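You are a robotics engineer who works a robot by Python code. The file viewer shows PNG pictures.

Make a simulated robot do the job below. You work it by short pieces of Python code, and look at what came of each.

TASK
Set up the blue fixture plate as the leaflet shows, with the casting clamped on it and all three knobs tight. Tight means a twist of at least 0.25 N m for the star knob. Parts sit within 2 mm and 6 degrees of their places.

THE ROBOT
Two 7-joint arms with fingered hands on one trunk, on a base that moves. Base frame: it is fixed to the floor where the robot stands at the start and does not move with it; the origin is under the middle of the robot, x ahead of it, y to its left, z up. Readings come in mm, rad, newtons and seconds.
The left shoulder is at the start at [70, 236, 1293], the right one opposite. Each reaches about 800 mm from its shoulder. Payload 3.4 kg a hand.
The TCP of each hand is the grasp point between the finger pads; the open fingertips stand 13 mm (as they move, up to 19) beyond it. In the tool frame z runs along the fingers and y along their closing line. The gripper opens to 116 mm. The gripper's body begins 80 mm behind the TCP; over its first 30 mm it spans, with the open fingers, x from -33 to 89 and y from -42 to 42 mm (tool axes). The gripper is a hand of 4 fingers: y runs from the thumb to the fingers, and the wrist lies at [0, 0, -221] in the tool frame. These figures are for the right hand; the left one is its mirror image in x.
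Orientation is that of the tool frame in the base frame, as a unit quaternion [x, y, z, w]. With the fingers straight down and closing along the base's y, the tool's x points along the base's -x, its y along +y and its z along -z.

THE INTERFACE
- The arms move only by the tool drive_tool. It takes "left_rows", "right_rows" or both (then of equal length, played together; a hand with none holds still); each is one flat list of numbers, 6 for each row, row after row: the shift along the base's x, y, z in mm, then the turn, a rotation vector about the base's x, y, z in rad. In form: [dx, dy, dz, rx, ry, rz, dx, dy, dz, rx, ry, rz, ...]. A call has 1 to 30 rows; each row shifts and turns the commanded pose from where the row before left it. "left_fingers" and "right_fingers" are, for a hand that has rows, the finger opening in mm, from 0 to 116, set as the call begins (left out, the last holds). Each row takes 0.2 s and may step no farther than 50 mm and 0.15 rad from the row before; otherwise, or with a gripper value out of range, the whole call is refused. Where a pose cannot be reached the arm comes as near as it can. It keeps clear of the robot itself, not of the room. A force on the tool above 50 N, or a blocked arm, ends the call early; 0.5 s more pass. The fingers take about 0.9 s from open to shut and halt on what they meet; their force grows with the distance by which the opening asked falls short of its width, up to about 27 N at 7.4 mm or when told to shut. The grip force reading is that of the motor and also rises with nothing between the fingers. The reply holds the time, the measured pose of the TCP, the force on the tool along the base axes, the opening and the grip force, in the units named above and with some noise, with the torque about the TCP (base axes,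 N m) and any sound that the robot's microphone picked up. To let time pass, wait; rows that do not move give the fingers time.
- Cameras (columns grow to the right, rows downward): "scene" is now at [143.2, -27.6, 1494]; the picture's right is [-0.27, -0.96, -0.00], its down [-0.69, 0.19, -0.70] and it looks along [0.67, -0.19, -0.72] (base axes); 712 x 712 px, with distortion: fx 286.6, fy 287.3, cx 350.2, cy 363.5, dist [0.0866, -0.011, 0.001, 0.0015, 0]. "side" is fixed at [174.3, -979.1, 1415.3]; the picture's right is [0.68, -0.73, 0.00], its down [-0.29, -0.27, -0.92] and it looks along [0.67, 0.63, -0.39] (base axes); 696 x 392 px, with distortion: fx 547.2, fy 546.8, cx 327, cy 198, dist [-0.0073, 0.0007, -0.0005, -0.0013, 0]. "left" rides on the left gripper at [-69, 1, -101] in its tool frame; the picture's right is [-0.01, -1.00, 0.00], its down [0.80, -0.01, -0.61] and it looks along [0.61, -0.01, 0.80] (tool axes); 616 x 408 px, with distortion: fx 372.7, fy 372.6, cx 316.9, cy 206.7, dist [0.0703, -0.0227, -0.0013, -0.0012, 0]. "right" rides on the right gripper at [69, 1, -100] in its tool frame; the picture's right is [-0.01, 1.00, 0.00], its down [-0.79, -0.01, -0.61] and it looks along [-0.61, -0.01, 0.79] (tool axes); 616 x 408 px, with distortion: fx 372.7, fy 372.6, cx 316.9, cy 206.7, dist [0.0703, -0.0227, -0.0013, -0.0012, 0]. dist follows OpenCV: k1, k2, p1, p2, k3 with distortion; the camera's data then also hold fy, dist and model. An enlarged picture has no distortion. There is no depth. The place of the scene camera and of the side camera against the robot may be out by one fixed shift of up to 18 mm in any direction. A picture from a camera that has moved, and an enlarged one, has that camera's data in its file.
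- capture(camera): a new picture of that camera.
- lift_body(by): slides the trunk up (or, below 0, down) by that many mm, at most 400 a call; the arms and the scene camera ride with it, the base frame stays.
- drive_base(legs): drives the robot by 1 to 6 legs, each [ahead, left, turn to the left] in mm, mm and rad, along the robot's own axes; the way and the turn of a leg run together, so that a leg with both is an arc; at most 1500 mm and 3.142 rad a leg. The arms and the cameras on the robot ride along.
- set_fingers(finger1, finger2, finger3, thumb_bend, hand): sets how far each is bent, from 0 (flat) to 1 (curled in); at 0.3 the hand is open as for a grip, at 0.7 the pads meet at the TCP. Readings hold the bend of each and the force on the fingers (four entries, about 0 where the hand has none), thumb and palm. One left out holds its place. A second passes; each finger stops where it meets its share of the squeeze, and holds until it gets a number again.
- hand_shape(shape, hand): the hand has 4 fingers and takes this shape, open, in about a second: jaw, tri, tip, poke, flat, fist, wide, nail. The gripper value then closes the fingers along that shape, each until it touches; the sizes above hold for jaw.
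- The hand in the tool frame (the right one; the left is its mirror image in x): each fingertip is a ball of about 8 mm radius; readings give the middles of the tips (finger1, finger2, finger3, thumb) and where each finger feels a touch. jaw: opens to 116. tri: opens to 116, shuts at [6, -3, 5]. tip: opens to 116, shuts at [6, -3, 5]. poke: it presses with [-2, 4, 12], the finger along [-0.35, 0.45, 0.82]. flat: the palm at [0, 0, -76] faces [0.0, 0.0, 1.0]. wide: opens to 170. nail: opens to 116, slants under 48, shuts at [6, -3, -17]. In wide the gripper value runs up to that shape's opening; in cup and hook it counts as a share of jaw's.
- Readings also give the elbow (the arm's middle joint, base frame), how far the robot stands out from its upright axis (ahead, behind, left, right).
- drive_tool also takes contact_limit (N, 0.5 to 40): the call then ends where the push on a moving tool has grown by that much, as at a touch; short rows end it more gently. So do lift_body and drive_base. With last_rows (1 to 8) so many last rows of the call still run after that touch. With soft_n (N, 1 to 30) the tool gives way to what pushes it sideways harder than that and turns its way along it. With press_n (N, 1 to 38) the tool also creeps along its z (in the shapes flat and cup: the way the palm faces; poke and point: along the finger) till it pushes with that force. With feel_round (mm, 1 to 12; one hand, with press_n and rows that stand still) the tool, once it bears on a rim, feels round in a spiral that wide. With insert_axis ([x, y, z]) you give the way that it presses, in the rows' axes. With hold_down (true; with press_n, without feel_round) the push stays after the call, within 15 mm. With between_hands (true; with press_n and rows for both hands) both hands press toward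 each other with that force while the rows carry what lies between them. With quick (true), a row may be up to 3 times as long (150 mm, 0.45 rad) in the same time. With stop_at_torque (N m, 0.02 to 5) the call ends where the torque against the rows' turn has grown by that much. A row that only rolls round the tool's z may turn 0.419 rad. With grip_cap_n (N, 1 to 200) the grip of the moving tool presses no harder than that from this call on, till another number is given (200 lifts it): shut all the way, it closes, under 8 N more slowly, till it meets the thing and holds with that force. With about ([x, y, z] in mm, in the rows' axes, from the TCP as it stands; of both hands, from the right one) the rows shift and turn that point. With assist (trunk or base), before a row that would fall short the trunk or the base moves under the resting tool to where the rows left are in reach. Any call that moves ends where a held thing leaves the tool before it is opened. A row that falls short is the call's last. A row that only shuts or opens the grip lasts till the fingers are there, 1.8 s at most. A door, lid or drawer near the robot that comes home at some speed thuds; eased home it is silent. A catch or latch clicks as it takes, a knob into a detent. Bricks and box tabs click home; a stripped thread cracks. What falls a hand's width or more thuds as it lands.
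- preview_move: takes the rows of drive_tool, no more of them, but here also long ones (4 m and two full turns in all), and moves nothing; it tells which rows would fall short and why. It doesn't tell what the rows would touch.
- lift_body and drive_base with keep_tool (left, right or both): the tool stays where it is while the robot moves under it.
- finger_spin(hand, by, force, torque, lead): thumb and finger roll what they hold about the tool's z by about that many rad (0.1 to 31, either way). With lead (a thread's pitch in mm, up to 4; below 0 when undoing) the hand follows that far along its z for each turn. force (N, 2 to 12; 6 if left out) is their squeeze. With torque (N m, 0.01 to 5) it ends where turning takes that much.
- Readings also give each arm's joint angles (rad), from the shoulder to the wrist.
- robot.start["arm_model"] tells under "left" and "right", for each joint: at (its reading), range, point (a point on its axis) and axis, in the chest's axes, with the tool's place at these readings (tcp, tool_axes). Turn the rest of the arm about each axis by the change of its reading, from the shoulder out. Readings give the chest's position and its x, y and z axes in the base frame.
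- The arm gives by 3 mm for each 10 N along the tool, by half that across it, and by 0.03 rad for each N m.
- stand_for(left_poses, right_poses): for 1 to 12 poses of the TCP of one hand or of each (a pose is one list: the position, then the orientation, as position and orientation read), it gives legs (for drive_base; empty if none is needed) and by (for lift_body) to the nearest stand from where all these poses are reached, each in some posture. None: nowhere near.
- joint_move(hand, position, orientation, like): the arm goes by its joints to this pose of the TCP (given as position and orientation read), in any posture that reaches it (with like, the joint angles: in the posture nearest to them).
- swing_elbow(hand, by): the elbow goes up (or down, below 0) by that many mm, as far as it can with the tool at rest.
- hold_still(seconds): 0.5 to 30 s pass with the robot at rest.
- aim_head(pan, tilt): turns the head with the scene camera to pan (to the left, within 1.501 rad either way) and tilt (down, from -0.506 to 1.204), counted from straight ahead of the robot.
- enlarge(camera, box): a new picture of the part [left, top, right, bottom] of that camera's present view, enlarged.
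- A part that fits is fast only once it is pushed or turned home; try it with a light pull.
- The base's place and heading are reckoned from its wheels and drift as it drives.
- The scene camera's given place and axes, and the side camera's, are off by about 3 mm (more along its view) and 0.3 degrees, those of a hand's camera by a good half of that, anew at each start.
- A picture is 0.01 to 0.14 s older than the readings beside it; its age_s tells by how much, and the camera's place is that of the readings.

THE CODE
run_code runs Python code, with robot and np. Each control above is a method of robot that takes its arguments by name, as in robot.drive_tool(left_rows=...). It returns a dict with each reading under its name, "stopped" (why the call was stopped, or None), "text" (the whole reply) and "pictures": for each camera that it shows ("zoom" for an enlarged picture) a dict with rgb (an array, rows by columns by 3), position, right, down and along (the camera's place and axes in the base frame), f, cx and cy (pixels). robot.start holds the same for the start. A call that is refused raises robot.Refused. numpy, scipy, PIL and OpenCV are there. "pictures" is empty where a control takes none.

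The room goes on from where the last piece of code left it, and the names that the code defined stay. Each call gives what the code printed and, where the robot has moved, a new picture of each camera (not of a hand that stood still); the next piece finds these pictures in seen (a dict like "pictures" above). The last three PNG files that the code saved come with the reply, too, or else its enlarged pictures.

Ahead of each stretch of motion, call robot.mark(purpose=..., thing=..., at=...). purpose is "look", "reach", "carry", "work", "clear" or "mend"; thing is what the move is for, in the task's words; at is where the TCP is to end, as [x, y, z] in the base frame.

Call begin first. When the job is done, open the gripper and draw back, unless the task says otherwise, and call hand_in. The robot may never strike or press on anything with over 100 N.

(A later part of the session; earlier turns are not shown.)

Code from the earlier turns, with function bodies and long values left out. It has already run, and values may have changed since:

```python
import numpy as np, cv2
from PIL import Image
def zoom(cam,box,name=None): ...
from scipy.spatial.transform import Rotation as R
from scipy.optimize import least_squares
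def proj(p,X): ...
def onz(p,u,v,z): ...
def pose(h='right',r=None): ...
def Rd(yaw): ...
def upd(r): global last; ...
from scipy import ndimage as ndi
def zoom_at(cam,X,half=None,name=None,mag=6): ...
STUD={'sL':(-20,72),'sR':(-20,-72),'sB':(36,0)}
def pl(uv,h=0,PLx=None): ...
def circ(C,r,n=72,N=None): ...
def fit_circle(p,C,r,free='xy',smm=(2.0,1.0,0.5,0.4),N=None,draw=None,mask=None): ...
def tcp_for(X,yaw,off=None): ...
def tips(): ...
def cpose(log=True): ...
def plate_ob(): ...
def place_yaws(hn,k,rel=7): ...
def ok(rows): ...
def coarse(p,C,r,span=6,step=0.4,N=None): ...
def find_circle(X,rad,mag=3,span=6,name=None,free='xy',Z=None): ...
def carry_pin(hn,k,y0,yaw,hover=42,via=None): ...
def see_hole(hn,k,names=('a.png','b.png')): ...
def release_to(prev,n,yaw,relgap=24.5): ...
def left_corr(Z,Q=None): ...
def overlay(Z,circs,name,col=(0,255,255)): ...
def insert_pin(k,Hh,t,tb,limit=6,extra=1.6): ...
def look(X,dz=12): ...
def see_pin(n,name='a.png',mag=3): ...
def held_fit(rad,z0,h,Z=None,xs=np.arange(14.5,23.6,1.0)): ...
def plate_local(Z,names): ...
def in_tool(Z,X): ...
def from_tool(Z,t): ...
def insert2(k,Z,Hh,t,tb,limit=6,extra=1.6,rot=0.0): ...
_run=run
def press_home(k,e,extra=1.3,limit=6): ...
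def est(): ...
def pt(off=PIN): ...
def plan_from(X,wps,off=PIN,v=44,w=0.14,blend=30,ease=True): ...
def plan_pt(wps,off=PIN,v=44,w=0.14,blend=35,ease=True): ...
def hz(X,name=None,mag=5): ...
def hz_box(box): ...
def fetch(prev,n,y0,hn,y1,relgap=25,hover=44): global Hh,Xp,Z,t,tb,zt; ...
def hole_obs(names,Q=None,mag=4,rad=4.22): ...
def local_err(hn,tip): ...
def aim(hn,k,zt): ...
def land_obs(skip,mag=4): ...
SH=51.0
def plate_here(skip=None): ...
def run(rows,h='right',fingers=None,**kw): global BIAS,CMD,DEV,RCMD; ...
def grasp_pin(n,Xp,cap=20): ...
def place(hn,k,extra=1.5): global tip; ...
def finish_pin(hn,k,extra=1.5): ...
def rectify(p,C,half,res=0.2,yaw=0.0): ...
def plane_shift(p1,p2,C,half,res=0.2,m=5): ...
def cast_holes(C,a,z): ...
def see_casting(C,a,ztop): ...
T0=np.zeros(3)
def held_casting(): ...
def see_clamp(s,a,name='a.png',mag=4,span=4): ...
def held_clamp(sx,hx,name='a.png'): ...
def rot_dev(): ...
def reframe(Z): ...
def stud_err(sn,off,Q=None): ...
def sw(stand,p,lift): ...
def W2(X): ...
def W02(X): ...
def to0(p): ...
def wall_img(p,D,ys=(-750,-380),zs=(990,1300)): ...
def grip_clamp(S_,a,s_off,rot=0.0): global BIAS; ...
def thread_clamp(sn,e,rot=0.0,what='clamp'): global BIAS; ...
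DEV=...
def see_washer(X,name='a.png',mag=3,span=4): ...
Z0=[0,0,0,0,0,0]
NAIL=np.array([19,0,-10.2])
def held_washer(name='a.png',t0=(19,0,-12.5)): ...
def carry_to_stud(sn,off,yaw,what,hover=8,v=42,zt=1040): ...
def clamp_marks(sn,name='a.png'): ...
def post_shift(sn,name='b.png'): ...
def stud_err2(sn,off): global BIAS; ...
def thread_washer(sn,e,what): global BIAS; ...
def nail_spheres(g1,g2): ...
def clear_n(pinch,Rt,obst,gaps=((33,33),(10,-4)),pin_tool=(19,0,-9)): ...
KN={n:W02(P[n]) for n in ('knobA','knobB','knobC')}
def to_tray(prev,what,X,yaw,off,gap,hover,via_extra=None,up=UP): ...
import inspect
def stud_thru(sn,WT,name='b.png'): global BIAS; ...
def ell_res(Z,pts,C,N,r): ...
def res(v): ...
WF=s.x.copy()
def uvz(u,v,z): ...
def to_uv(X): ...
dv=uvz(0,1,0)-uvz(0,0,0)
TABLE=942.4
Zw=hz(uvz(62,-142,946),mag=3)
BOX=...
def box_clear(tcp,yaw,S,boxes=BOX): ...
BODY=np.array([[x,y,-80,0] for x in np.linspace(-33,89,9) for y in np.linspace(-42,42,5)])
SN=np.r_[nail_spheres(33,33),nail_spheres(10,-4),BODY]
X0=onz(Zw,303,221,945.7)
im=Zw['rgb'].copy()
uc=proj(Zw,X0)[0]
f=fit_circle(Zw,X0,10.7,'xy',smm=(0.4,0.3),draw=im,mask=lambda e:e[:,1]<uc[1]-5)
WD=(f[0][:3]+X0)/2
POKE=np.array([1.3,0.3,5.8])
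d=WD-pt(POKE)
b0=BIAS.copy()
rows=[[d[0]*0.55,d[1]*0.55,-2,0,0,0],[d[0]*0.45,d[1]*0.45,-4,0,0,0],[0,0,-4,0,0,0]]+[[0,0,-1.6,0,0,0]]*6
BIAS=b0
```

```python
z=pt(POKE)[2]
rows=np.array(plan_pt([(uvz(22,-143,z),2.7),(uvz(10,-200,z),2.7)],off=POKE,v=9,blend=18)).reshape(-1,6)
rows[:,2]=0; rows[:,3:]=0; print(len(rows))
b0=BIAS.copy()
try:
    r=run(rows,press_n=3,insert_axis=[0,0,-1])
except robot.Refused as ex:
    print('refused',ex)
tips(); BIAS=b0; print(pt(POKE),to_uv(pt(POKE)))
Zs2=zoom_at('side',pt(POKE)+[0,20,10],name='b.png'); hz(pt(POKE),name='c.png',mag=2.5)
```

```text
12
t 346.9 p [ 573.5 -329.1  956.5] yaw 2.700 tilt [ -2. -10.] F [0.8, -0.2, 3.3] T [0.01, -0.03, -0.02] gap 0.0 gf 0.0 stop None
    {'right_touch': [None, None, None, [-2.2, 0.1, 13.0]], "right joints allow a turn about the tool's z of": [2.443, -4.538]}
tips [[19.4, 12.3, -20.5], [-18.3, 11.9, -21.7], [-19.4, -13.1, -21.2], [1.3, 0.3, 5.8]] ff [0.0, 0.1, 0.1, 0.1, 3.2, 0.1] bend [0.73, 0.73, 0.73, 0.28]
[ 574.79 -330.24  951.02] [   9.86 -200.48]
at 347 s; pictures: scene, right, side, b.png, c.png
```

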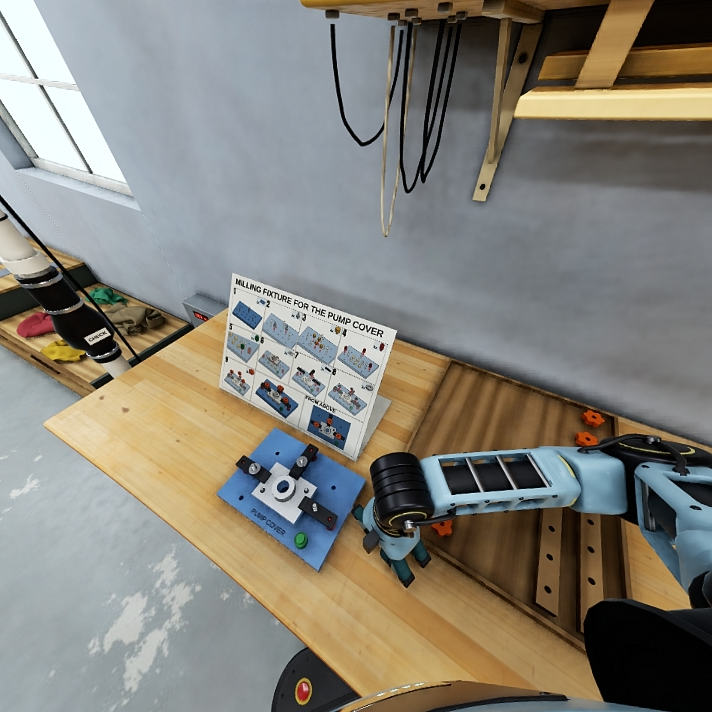

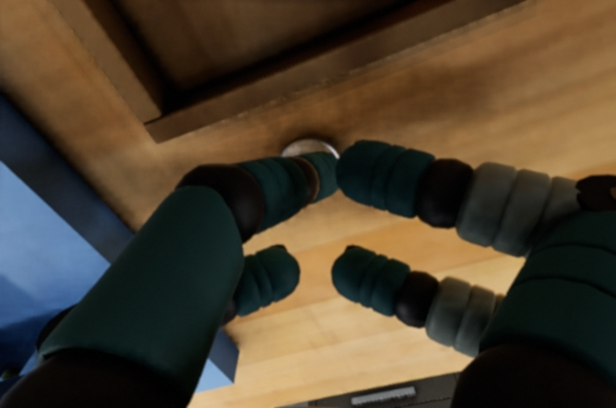

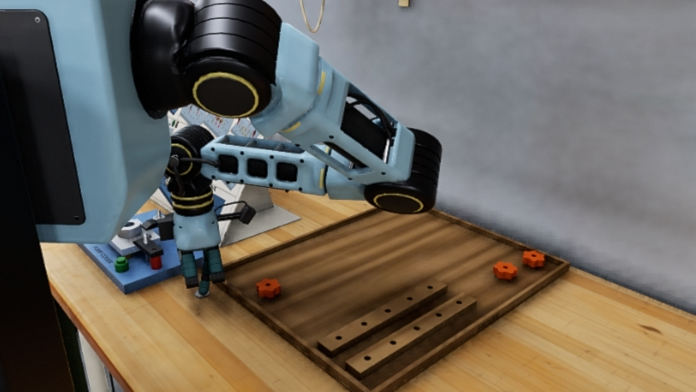

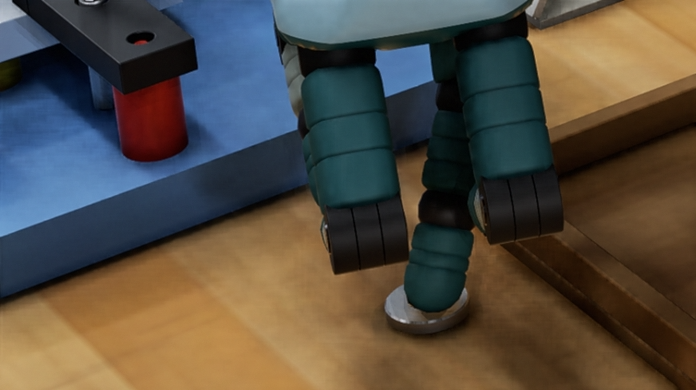

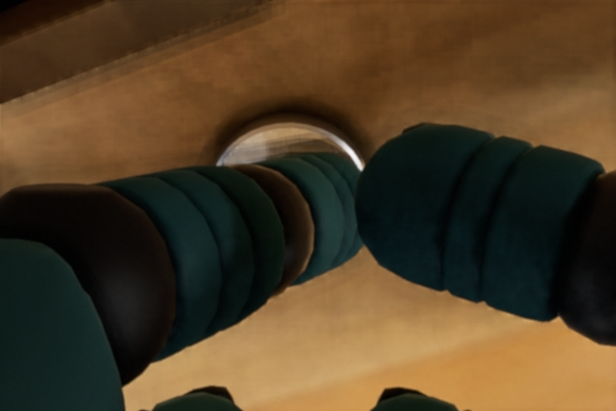

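```python
Xw=uvz(10,-199,TABLE); YW=3.15
robot.mark(purpose='reach',thing='third washer',at=[float(a) for a in tcp_for(Xw,YW,NAIL)])
rows=plan_pt([(est()[0]+[0,0,14],2.7),(np.r_[tcp_for(Xw,YW,NAIL)[:2],986],YW)],off=T0,v=16,blend=10)
if ok(rows):
    r=run(rows)
    r=robot.hand_shape(shape='nail',hand='right'); print(r['right_fingertips'],r['right_finger forces'],r['right_position'])
    Wp,q=see_washer(np.r_[Xw[:2],TABLE+3.3],span=6); print(DEV,to_uv(Wp))
```

```text
t 348.9 p [ 555.8 -328.5  984.7] yaw -3.134 tilt [  2. -18.] F [-0.1, -0.1, 0.4] T [-0.02, -0.01, 0.0] gap 0.0 gf 0.2 stop None
    {"right joints allow a turn about the tool's z of": [2.618, -4.189]}
     dev [ 0.43  0.21 -1.29] rot [-18.  -2.  -0.] bias [ 0.08  0.31 -1.78]
[[19.8, 64.5, 5.4], [-19.7, 63.8, 4.3], [-18.8, -63.3, 4.1], [16.7, -61.4, 5.8]] [0.0, 0.0, 0.1, 0.0, 0.1, 0.0] [555.9, -328.4, 984.7]
washer [ 572.98 -326.68  945.7 ] 0.96 hole (array([ 572.84, -326.68,  945.7 ,    4.25]), 0.9) free z (array([ 573.43, -326.69,  947.08,   10.85]), 1.0) in tool [16.87 -2.08 40.07]
[ 0.43  0.21 -1.29] [   7.77 -197.07]
at 350 s; pictures: scene, right, side, a.png
```

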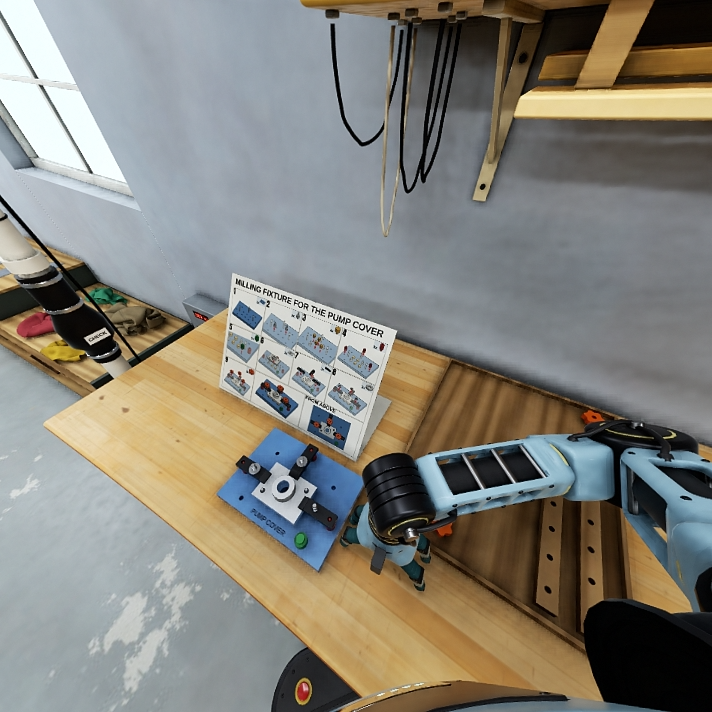

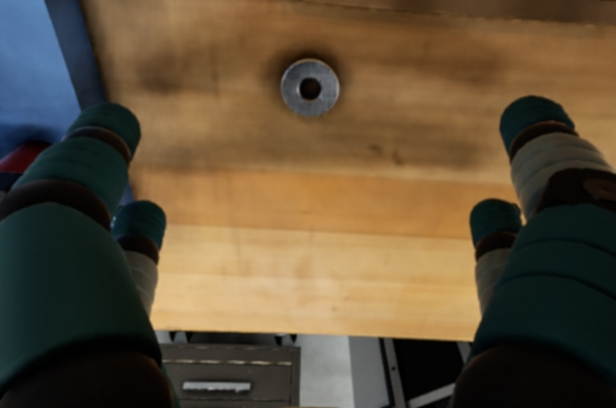

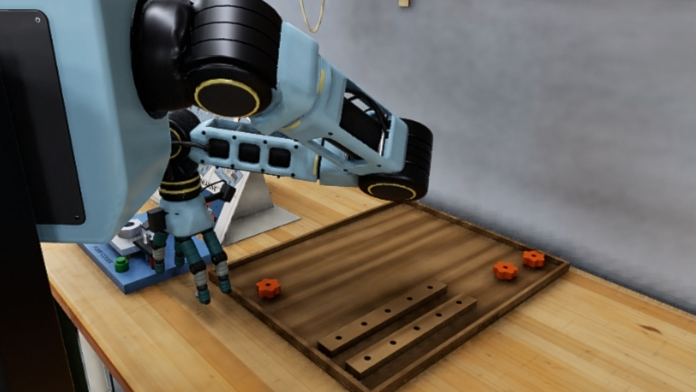

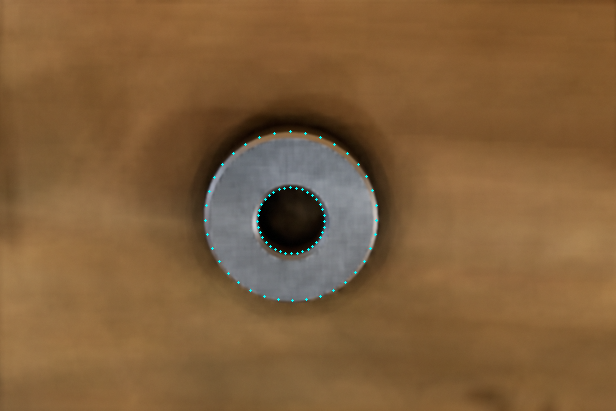

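```python
print(r['right_joint angles'])
G=Wp+0.5*DEV
rows=np.array(plan_pt([(np.r_[G[:2],TABLE+30],YW),(np.r_[G[:2],TABLE+2.5],YW)],off=NAIL,v=10,blend=8)).reshape(-1,6); print(len(rows))
RB=np.array([0.018,0.002,0]); rows[:3,3:]+=RB/3
if ok(rows):
    r=run(rows,fingers=32); RCMD=Rd(YW); tips(); print(r['right_joint angles'])
    C,q=see_washer(Wp); print('lat',C-pt(NAIL),'DEV',DEV)
    zoom_at('side',Wp+[0,20,10],name='b.png')
```

```text
[0.744, 0.782, -1.407, 2.421, -2.274, 1.712, 0.682]
7
t 351.7 p [ 553.8 -326.   934.5] yaw -3.136 tilt [-0.  6.] F [-0.7, 0.3, -0.2] T [0.0, 0.03, 0.0] gap 31.7 gf 0.1 stop None
    {"right joints allow a turn about the tool's z of": [2.793, -4.363]}
     dev [ 0.34  0.78 -0.81] rot [-12.  -2.  -2.] bias [ 0.14  0.45 -1.92]
tips [[19.4, 23.8, -17.3], [-19.1, 24.0, -17.6], [-19.0, -23.7, -17.6], [18.5, -23.4, -17.7]] ff [0.0, 0.0, 0.0, 0.0, 0.0, 0.0] bend [0.63, 0.63, 0.63, 0.48]
[0.674, 0.78, -1.487, 2.313, -2.416, 1.574, 0.641]
washer [ 574.23 -327.1   945.7 ] 1.0 hole (array([ 574.17, -327.09,  945.7 ,    4.25]), 1.0) free z (array([ 574.42, -327.1 ,  946.11,   10.85]), 1.0) in tool [ 19.97   0.67 -11.14]
lat [ 0.98 -0.66  0.94] DEV [ 0.34  0.78 -0.81]
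at 352 s; pictures: scene, right, side, a.png, b.png
```

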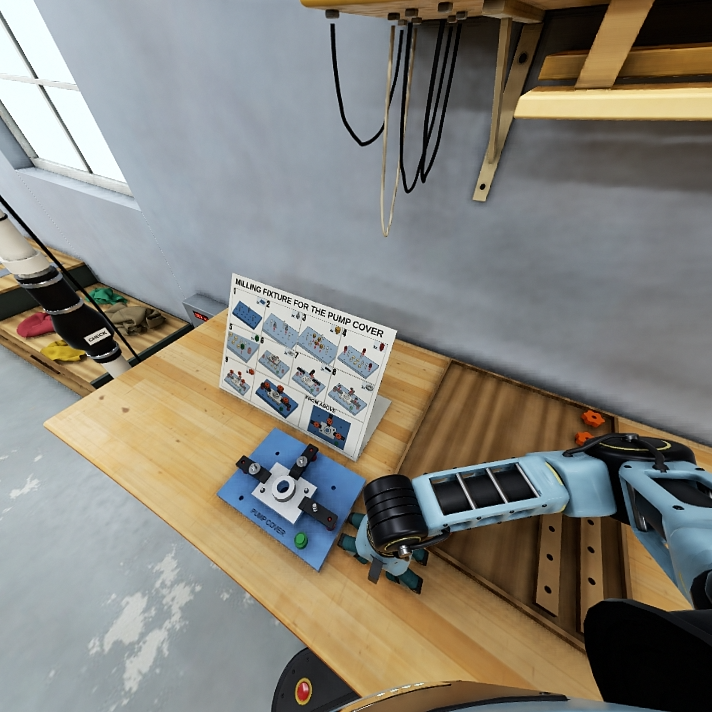

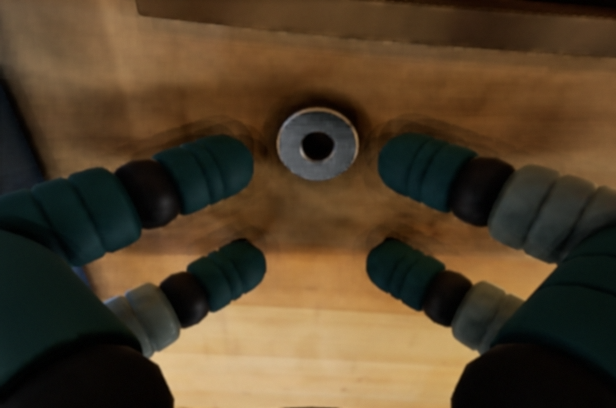

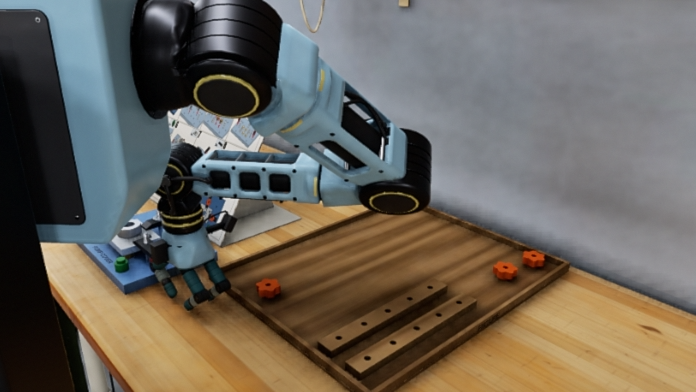

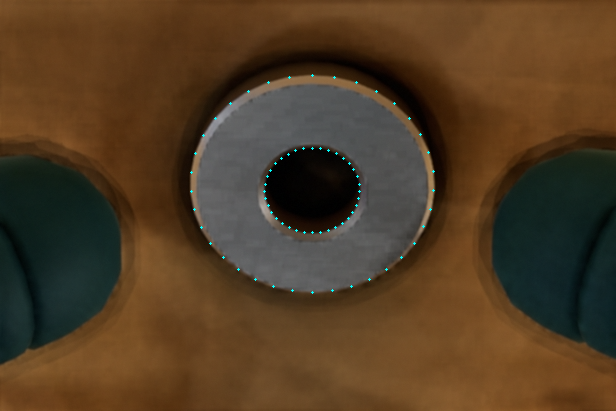

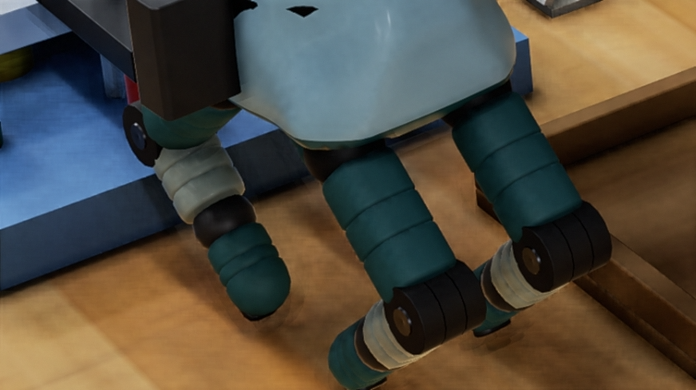

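```python
lat=(C-pt(NAIL))[:2]
b0=BIAS.copy()
r=run([[lat[0],lat[1],-1,0,0,0]]+[[0,0,-1,0,0,0]]*6,contact_limit=3); tips(); BIAS=b0
if r['stopped']:
    r=run([Z0]*5,fingers=0,grip_cap_n=5,press_n=3); tips()
    ff=r['right_finger forces']
    if ff[0]>0.8 and ff[4]>0.8:
        St=pl(STUD['sR'],SH)
        robot.mark(purpose='carry',thing='third washer',at=[float(a) for a in tcp_for(St-[0,0,16],YW,NAIL)])
        r=run([[0,0,8,0,0,0]]*3); tips()
        WT=held_washer()
        rows=plan_pt([(uvz(0,-170,1030),YW),(np.r_[St[:2],1032],YW),(St+[0,0,7],YW)],off=WT,v=26,blend=30); print(len(rows),ok(rows))
```

```text
t 353.3 p [ 555.9 -325.7  932.6] yaw -3.136 tilt [-0.  6.] F [0.5, 0.3, 1.9] T [0.0, 0.0, -0.01] gap 32.1 gf 0.1 stop stopped in row 5 (right hand): the force on the tool changed by as much as was asked; the commanded pose now lies on the row's line, as far along as the tool got
    {'right_touch': [[18.1, 21.5, -7.1], [-19.3, 21.8, -7.9], None, None], "right joints allow a turn about the tool's z of": [2.793, -4.363], 'stopped in row 5 (right hand)': "the force on the tool changed by as much as was asked; the commanded pose now lies on the row's line, as far along as the tool got"}
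tips [[18.9, 24.0, -17.6], [-18.5, 24.8, -18.3], [-19.0, -23.7, -17.6], [18.5, -23.4, -17.7]] ff [0.9, 0.9, 0.0, 0.1, 0.1, 0.0] bend [0.63, 0.63, 0.63, 0.48]
t 355.3 p [ 555.4 -326.2  932.1] yaw -3.136 tilt [2. 6.] F [-0.2, -0.6, 3.7] T [0.01, -0.08, -0.01] gap 9.9 gf 5.0 stop None
    {'left_mean force': [-0.05, -0.18, -0.02], 'right_mean force': [0.06, 0.0, 2.17], 'right_touch': [[19.2, 11.1, -11.7], None, None, [17.8, -9.5, -11.4]], "right joints allow a turn about the tool's z of": [2.793, -4.363]}
tips [[19.2, 13.9, -18.9], [-18.9, 5.6, -19.2], [-18.6, -6.3, -19.2], [18.9, -13.9, -18.5]] ff [3.6, 0.0, 0.1, 0.1, 3.1, 0.0] bend [0.72, 0.76, 0.76, 0.48]
t 356.4 p [ 556.2 -328.2  954. ] yaw -3.136 tilt [-0.  6.] F [0.2, -0.3, -0.4] T [-0.04, -0.01, 0.0] gap 7.3 gf 5.5 stop None
    {'right_touch': [[20.8, 11.3, -10.2], None, None, [16.6, -9.3, -9.6]], "right joints allow a turn about the tool's z of": [2.793, -4.363]}
     dev [ 0.81 -1.45 -1.99] rot [ 6.  0. -2.] bias [ 0.28  0.2  -2.27]
tips [[18.5, 14.4, -17.7], [-19.6, 5.9, -17.4], [-18.9, -6.8, -17.7], [19.1, -12.5, -18.0]] ff [2.7, 0.0, 0.0, 0.0, 2.8, 0.1] bend [0.72, 0.76, 0.76, 0.48]
washer in tool [ 19.44   0.48 -12.34] normal [ 0.  0. -1.]
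9 True
at 356 s; pictures: scene, right, side, a.png
```

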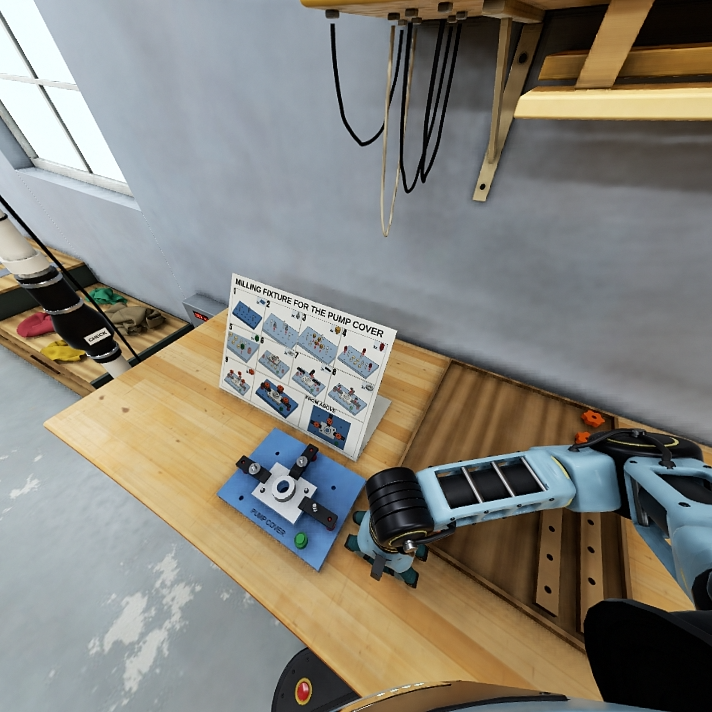

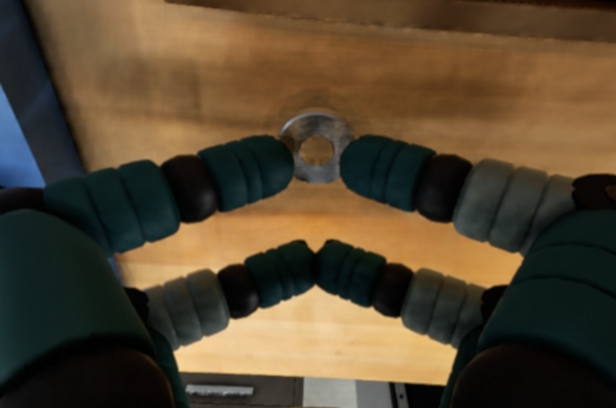

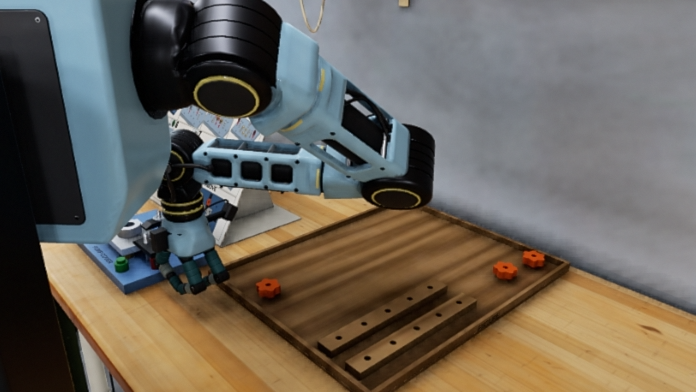

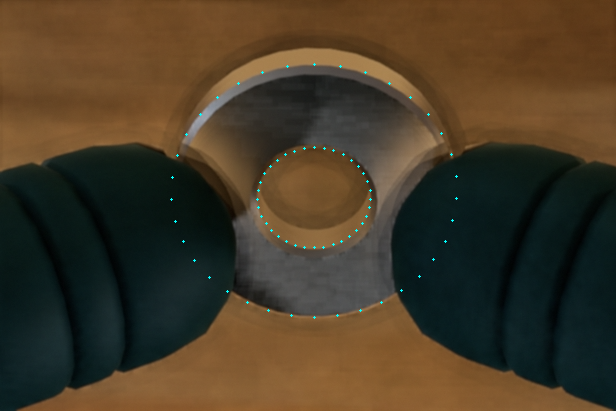

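```python
r=run(rows); tips()
if not r['stopped']:
    WT=held_washer(t0=WT-[0,0,3.3]); e=stud_err2('sR',WT); print(r['right_joint angles'])
    Zs,W,St=stud_thru('sR',WT); zoom_at('side',St,name='c.png')
```

```text
t 358.7 p [ 535.2 -198.4 1008.5] yaw -3.138 tilt [-0.  6.] F [0.6, 0.4, 0.8] T [-0.01, -0.04, -0.01] gap 7.2 gf 5.0 stop None
    {'right_touch': [[20.2, 11.1, -9.7], None, None, [18.4, -9.4, -9.8]], "right joints allow a turn about the tool's z of": [2.443, -3.84]}
     dev [-0.07  0.2  -0.57] rot [ 6.  0. -4.] bias [ 0.27  0.23 -2.37]
tips [[18.5, 14.4, -17.7], [-19.6, 5.9, -17.4], [-18.9, -6.8, -17.7], [19.1, -12.5, -18.0]] ff [2.6, 0.0, 0.0, 0.0, 2.7, 0.1] bend [0.72, 0.76, 0.76, 0.48]
washer in tool [ 19.49   0.51 -12.38] normal [ 0.  0. -1.]
[('bore', [-0.1, -0.5], np.float64(0.23)), ('post', [-1.0, -0.7], 1.0)]
stud err [-0.86 -0.7  -6.55] DEV [-0.07  0.2  -0.57]
[0.99, 0.34, -1.433, 2.009, -2.103, 1.726, 0.728]
bore shift [-0.39 -0.41  0.  ] 0.79 -> e [-0.43 -0.42 -6.55]
at 359 s; pictures: scene, right, side, a.png, b.png, c.png
```

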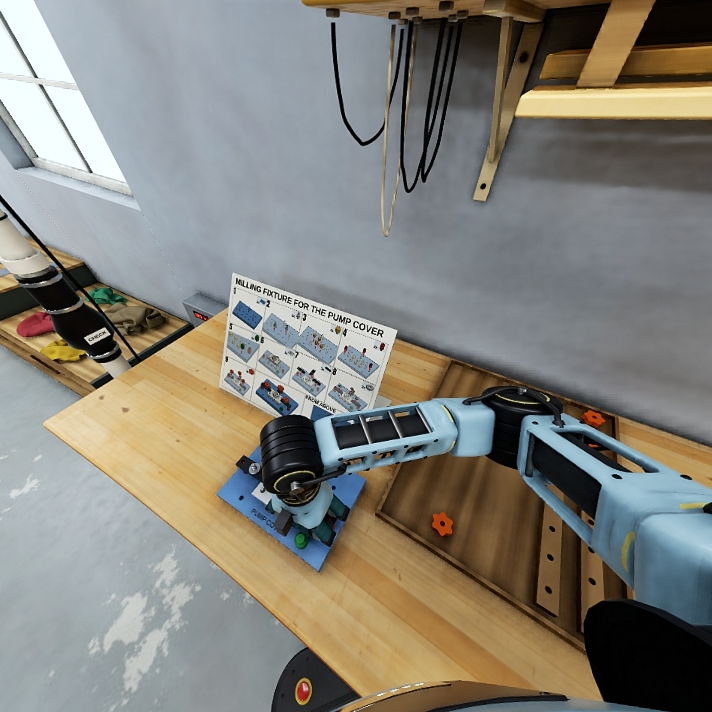

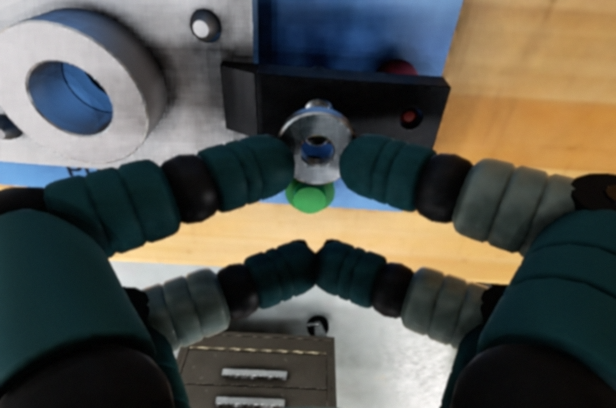

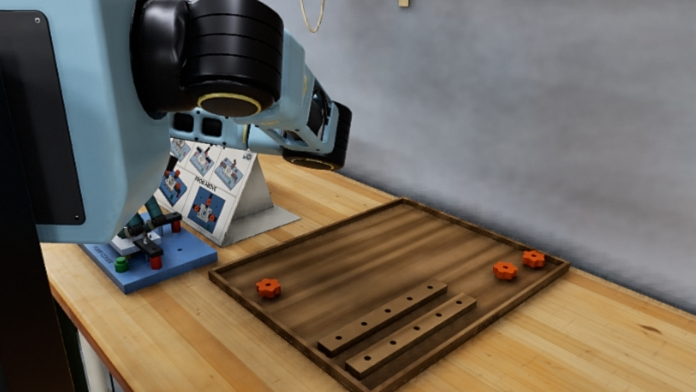

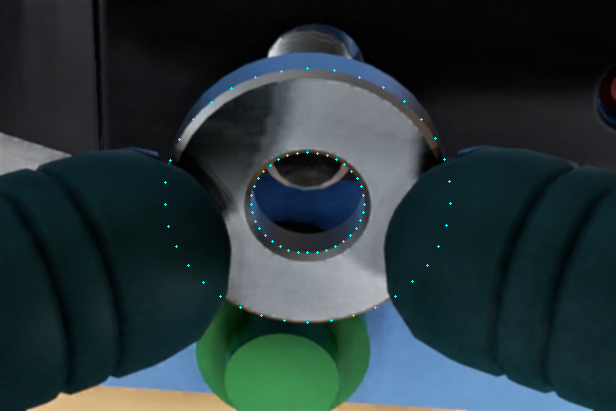

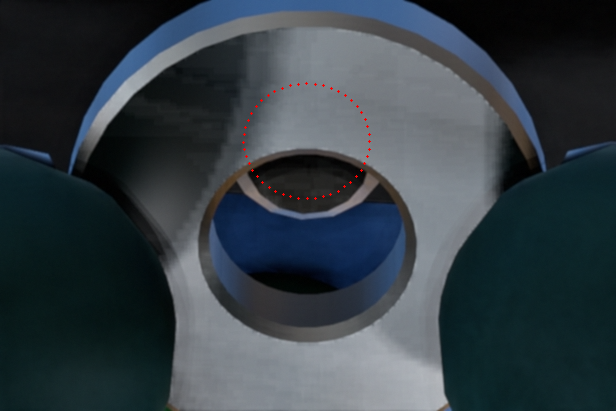

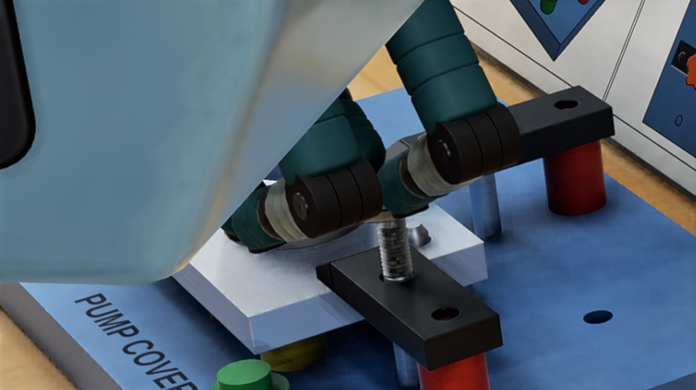

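```python
e=np.array([-0.65,-0.2,-6.3])
r=thread_washer('sR',e,'third washer')
```

```text
t 361.2 p [ 534.8 -198.9  987.3] yaw -3.138 tilt [-0.  6.] F [1.0, 0.5, -0.4] T [0.05, 0.06, 0.0] gap 7.2 gf 5.1 stop stopped in row 8 (right hand): the force on the tool changed by as much as was asked; the commanded pose now lies on the row's line, as far along as the tool got
    {'right_touch': [[18.9, 11.2, -10.1], None, None, [18.6, -10.2, -10.8]], "right joints allow a turn about the tool's z of": [2.618, -3.84], 'stopped in row 8 (right hand)': "the force on the tool changed by as much as was asked; the commanded pose now lies on the row's line, as far along as the tool got"}
tips [[18.5, 14.4, -17.7], [-19.6, 5.9, -17.4], [-18.9, -6.8, -17.7], [19.1, -12.5, -18.0]] ff [2.8, 0.0, 0.0, 0.1, 2.8, 0.0] bend [0.72, 0.76, 0.76, 0.48]
at 361 s; pictures: scene, right, side, a.png, b.png, c.png
```

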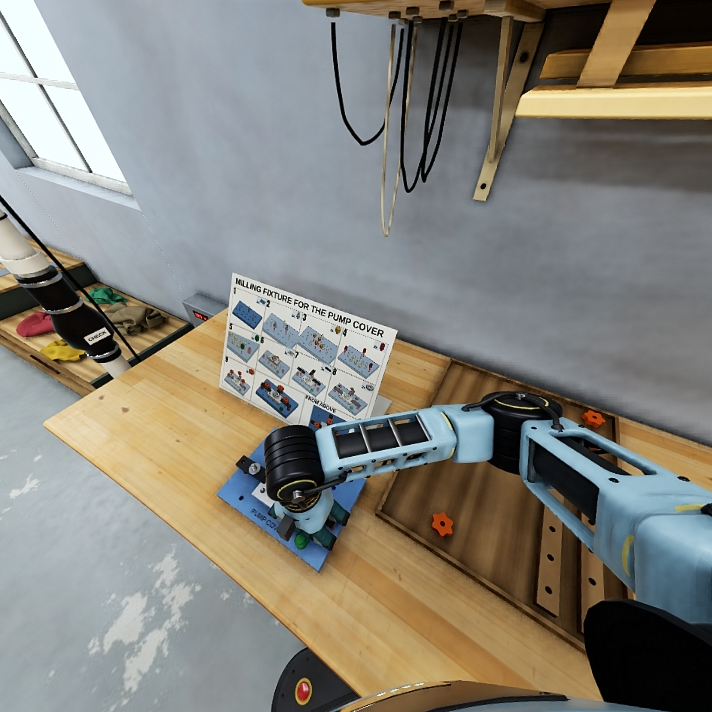

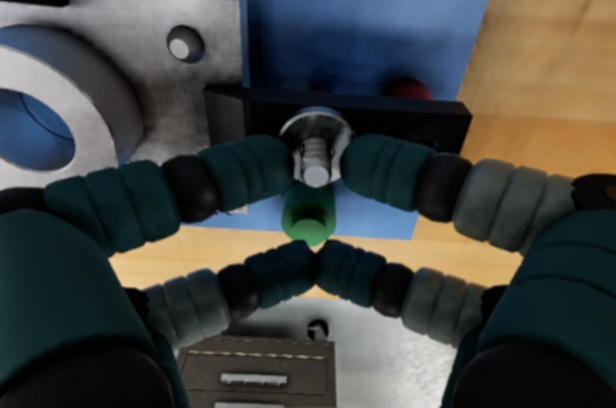

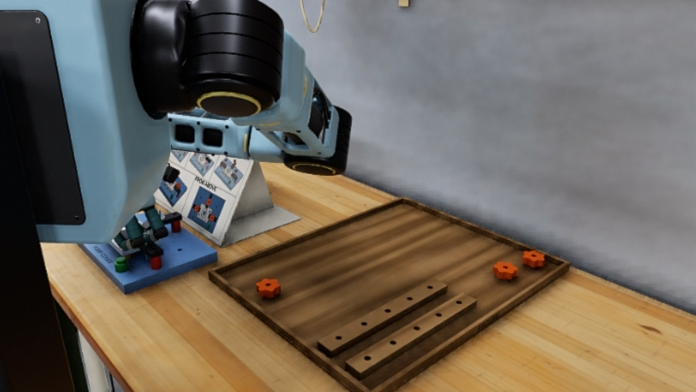

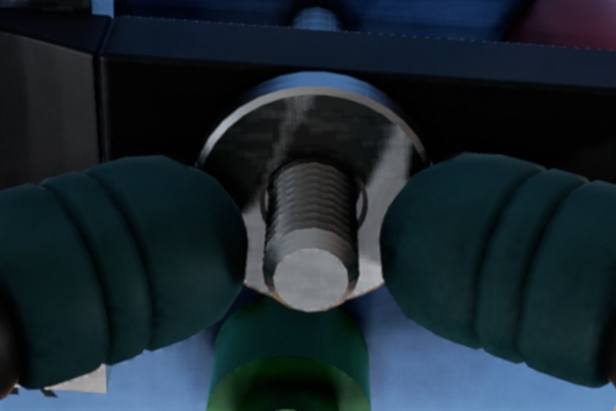

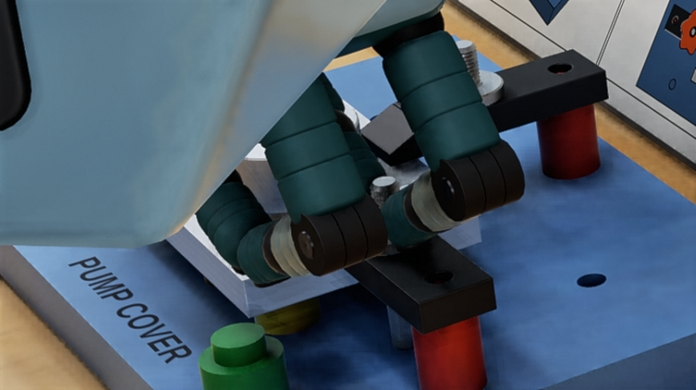

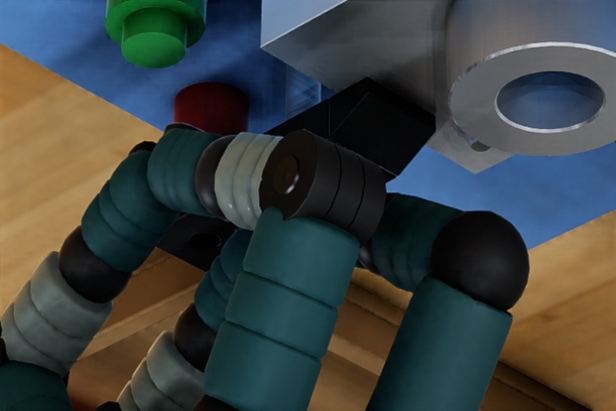

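```python
robot.mark(purpose='clear',thing='third washer',at=[float(v) for v in est()[0]+[0,0,86]])
r=run([Z0,[0,0,2,0,0,0]],fingers=32); tips()
p0=pose()[0]
r=robot.lift_body(by=84); print(r['right_position'],r['trunk travel left (down, up)'],r['stopped'],r['left_position'],r['right_joint angles'])
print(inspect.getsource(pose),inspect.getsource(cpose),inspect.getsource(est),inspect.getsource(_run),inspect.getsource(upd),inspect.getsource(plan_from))
```

```text
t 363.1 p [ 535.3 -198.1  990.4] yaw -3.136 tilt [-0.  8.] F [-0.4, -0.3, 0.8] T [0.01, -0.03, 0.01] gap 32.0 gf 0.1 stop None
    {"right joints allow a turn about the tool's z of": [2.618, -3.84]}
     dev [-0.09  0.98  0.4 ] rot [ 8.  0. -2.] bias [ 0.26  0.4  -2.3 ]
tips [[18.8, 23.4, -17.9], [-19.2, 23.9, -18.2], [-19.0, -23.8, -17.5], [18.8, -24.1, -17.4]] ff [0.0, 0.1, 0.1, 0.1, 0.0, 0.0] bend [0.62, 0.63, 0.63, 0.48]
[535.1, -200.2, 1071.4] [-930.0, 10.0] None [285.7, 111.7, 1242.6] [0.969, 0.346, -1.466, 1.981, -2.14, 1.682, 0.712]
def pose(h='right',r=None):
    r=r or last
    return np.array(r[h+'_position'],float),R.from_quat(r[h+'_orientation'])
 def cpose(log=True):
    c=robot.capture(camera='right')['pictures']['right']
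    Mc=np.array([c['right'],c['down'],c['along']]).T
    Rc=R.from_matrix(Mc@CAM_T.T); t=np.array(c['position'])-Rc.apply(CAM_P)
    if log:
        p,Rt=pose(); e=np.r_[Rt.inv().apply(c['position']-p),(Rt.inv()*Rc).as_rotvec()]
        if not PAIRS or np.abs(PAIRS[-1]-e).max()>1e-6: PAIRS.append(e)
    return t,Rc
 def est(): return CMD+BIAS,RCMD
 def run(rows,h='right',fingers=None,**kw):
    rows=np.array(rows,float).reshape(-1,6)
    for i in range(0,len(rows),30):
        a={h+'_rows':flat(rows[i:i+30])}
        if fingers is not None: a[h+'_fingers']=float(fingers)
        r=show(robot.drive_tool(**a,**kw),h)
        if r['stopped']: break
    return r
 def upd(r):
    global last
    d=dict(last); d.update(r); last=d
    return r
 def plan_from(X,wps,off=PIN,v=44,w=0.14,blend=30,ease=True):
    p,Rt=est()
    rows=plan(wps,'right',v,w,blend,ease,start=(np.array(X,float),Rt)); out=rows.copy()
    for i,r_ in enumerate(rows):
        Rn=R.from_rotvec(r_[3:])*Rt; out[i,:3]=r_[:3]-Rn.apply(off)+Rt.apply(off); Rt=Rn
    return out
at 365 s; pictures: scene, right, left, side
```

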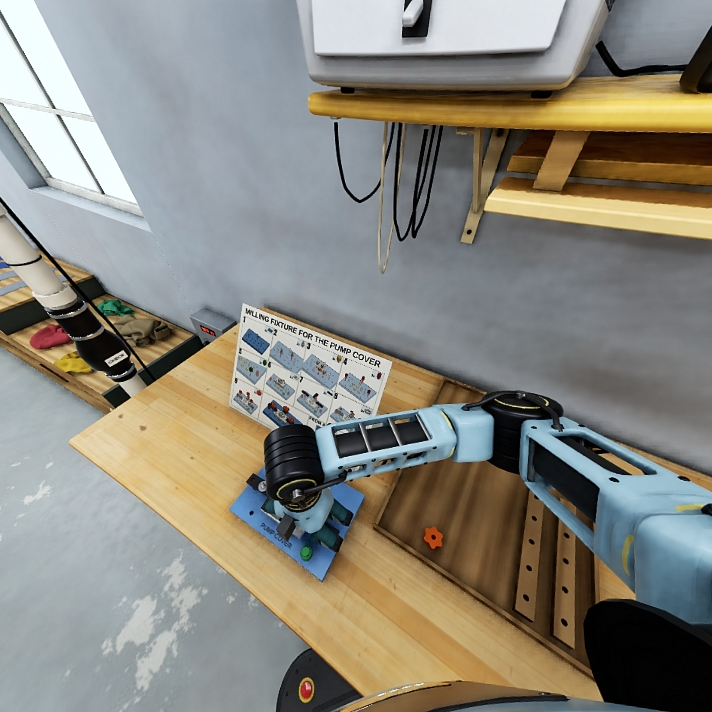

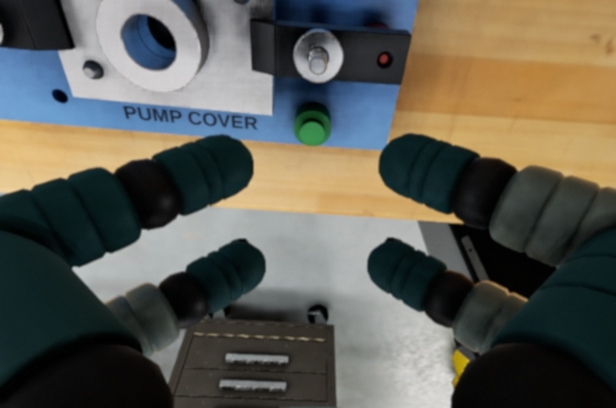

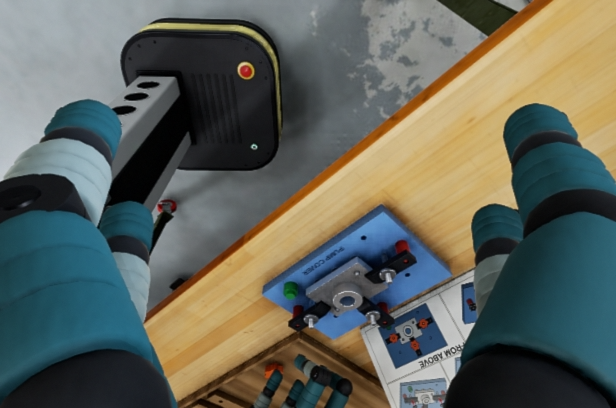

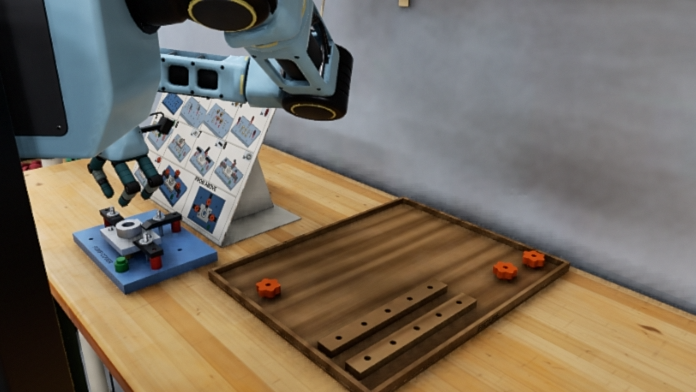

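```python
upd(r); p,Rp=pose(); c,Rc=cpose(False); CMD=(p+c)/2-BIAS; DEV=np.zeros(3); print(CMD,((Rp*RCMD.inv()).as_rotvec()*1000).round(),KN)
KA=np.array([643.9,-409.0,966.7])
Zk=zoom_at('scene',KA,name='a.png',mag=12)
Zks=zoom('side',[239,272,297,305],'b.png')
Zlf=zoom('side',[135,150,251,250],'c.png')
```

```text
[ 535.27 -200.77 1073.7 ] [ 6.  0. -2.] {'knobA': array([ 643.94, -408.98,  966.72]), 'knobB': array([ 949.18, -646.86,  966.7 ]), 'knobC': array([1018.02, -662.45,  967.2 ])}
at 365 s; pictures: a.png, b.png, c.png
```

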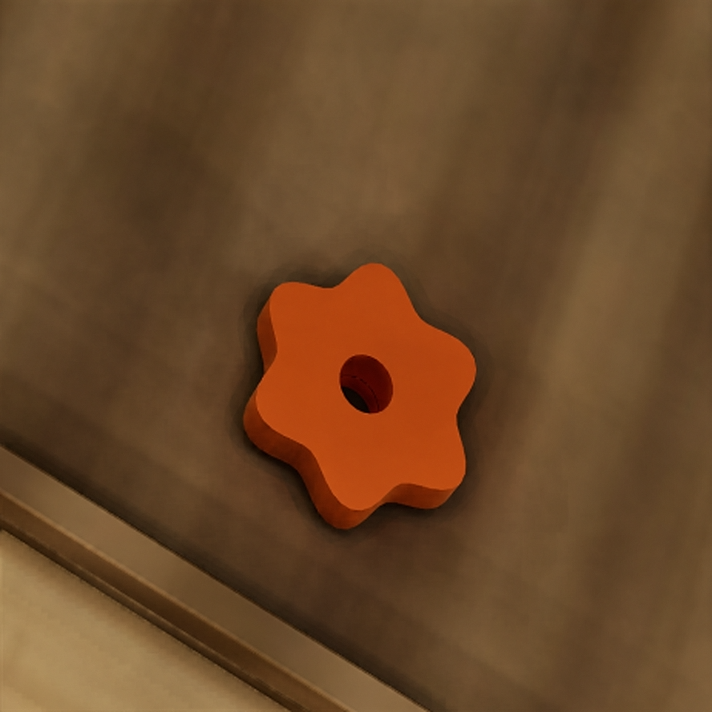

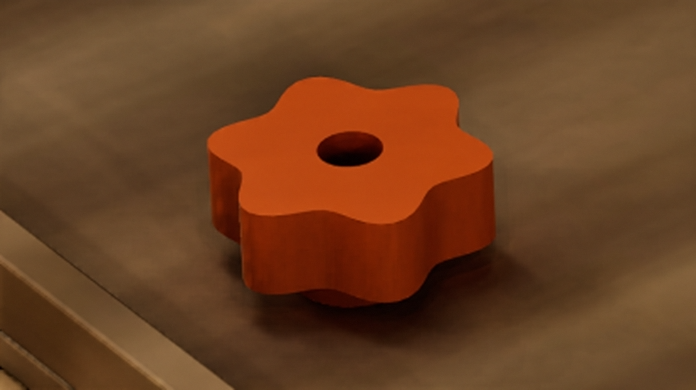

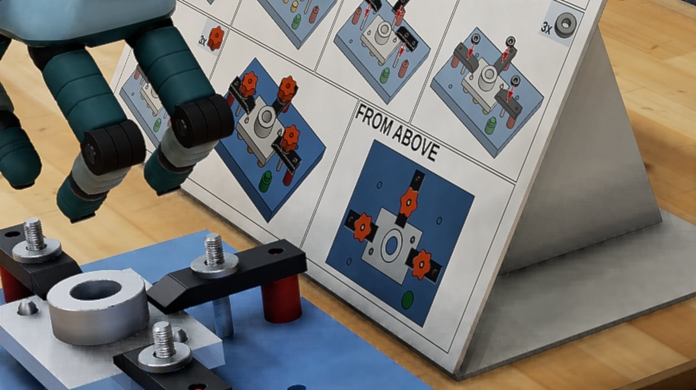

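```python
def star(C,phi,r0=17.5,a=2.0,n=120,N=None):
    t=np.linspace(0,2*np.pi,n,endpoint=False); r_=r0+a*np.cos(6*t); P_=np.stack([r_*np.cos(t+phi),r_*np.sin(t+phi),0*t],1)
    if N is not None:
        N=np.array(N,float)/np.linalg.norm(N); ax=np.cross([0,0,1],N); P_=R.from_rotvec(ax/max(np.linalg.norm(ax),1e-9)*np.arccos(np.clip(N[2],-1,1))).apply(P_)
    return np.array(C,float)+P_
def edges_on(p,W,smm):
    g=ndi.gaussian_filter(np.sqrt(p['rgb'].astype(float))*16,(1,1,0)); H,Wd=g.shape[:2]
    uv=proj(p,W); t=np.roll(uv,-1,0)-np.roll(uv,1,0); nrm=np.stack([t[:,1],-t[:,0]],1); nrm/=np.linalg.norm(nrm,axis=1)[:,None]
    sc=p['f']/np.dot(W.mean(0)-p['position'],p['along']); S=max(2.5,smm*sc); ss=np.arange(-S,S+.01,0.25)
    pts=uv[:,None]+ss[None,:,None]*nrm[:,None]
    val=np.stack([ndi.map_coordinates(g[:,:,c],[pts[...,1],pts[...,0]],order=1,mode='nearest') for c in range(3)],-1)
    gr=np.linalg.norm(np.gradient(val,axis=1),axis=2)*4
    k=(gr*np.exp(-0.5*(ss/S)**2)).argmax(1); idx=np.arange(len(uv)); e=pts[idx,k]; st=gr[idx,k]
    return e,nrm,(k>0)&(k<len(ss)-1)&(st>1.5)&(e[:,0]>2)&(e[:,0]<Wd-3)&(e[:,1]>2)&(e[:,1]<H-3),sc,st
KR0,KA0=17.5,2.0
def fit_star(Z,C,phi=None,free='xyp',name=None,smm=(1.2,0.7,0.4)):
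    if phi is None:
        ph=np.arange(0,np.pi/3,0.04); sco=[np.minimum(edges_on(Z,star(C,q,KR0,KA0),0.5)[4],15).sum() for q in ph]; phi=ph[int(np.argmax(sco))]
    x=np.r_[C,phi,KR0,KA0,0,0]; fi=['xyzprauv'.index(c) for c in free]
    mk=lambda y:star(y[:3],y[3],y[4],y[5],N=[y[6],y[7],1])
    for s_ in smm:
        e,nrm,okk,sc,_=edges_on(Z,mk(x),s_)
        def res(v):
            y=x.copy(); y[fi]=v; return (((proj(Z,mk(y))-e)*nrm).sum(1)/sc)[okk]
        s=least_squares(res,x[fi],loss='cauchy',f_scale=max(0.08,s_*0.25)); x[fi]=s.x
    q=float((np.abs(s.fun)<max(0.2,0.7/sc)).sum()/120)
    if name:
        im=Z['rgb'].copy()
        for u,v in np.r_[proj(Z,mk(x)),proj(Z,circ(x[:3],4.3,24))]: cv2.circle(im,(int(round(u)),int(round(v))),1,(0,255,255),-1)
        Image.fromarray(im).save(name)
    return x,round(q,2)
Ck=onz(Zk,366,384,967.2); x,q=fit_star(Zk,Ck,free='xypra',name='a.png'); print(x,q, fit_circle(Zk,Ck,4.2,'xyr',smm=(0.6,0.4)))
Cs=onz(Zks,350,149,960); xs,q=fit_star(Zks,Cs,free='xypra',name='b.png'); print(xs,q)
for h in (11,12,13): print(h,proj(Zks,star(xs[:3]-[0,0,h],xs[3],xs[4],xs[5]))[:,1].max())
for h,rh in ((19,8),(20,8),(20,9),(20,10)): u=proj(Zks,circ(xs[:3]-[0,0,h],rh)); print(h,rh,u[:,1].max(),u[:,0].min())
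```

```text
[ 641.13 -411.82  967.2     0.12   16.88    2.14    0.      0.  ] 0.99 (array([ 641.14, -411.82,  967.2 ,    4.3 ]), 1.0)
[ 642.41 -420.94  960.      0.1    16.89    2.12    0.      0.  ] 0.98
11 296.1646403621977
12 302.72797961756885
13 309.28510378826684
19 8 305.8168119612834 294.7287121940037
20 8 312.2808314366042 295.07480453411154
20 9 316.57911333994355 287.45797061948645
20 10 320.8867679269373 279.83908816269627
at 365 s; pictures: a.png, b.png
```

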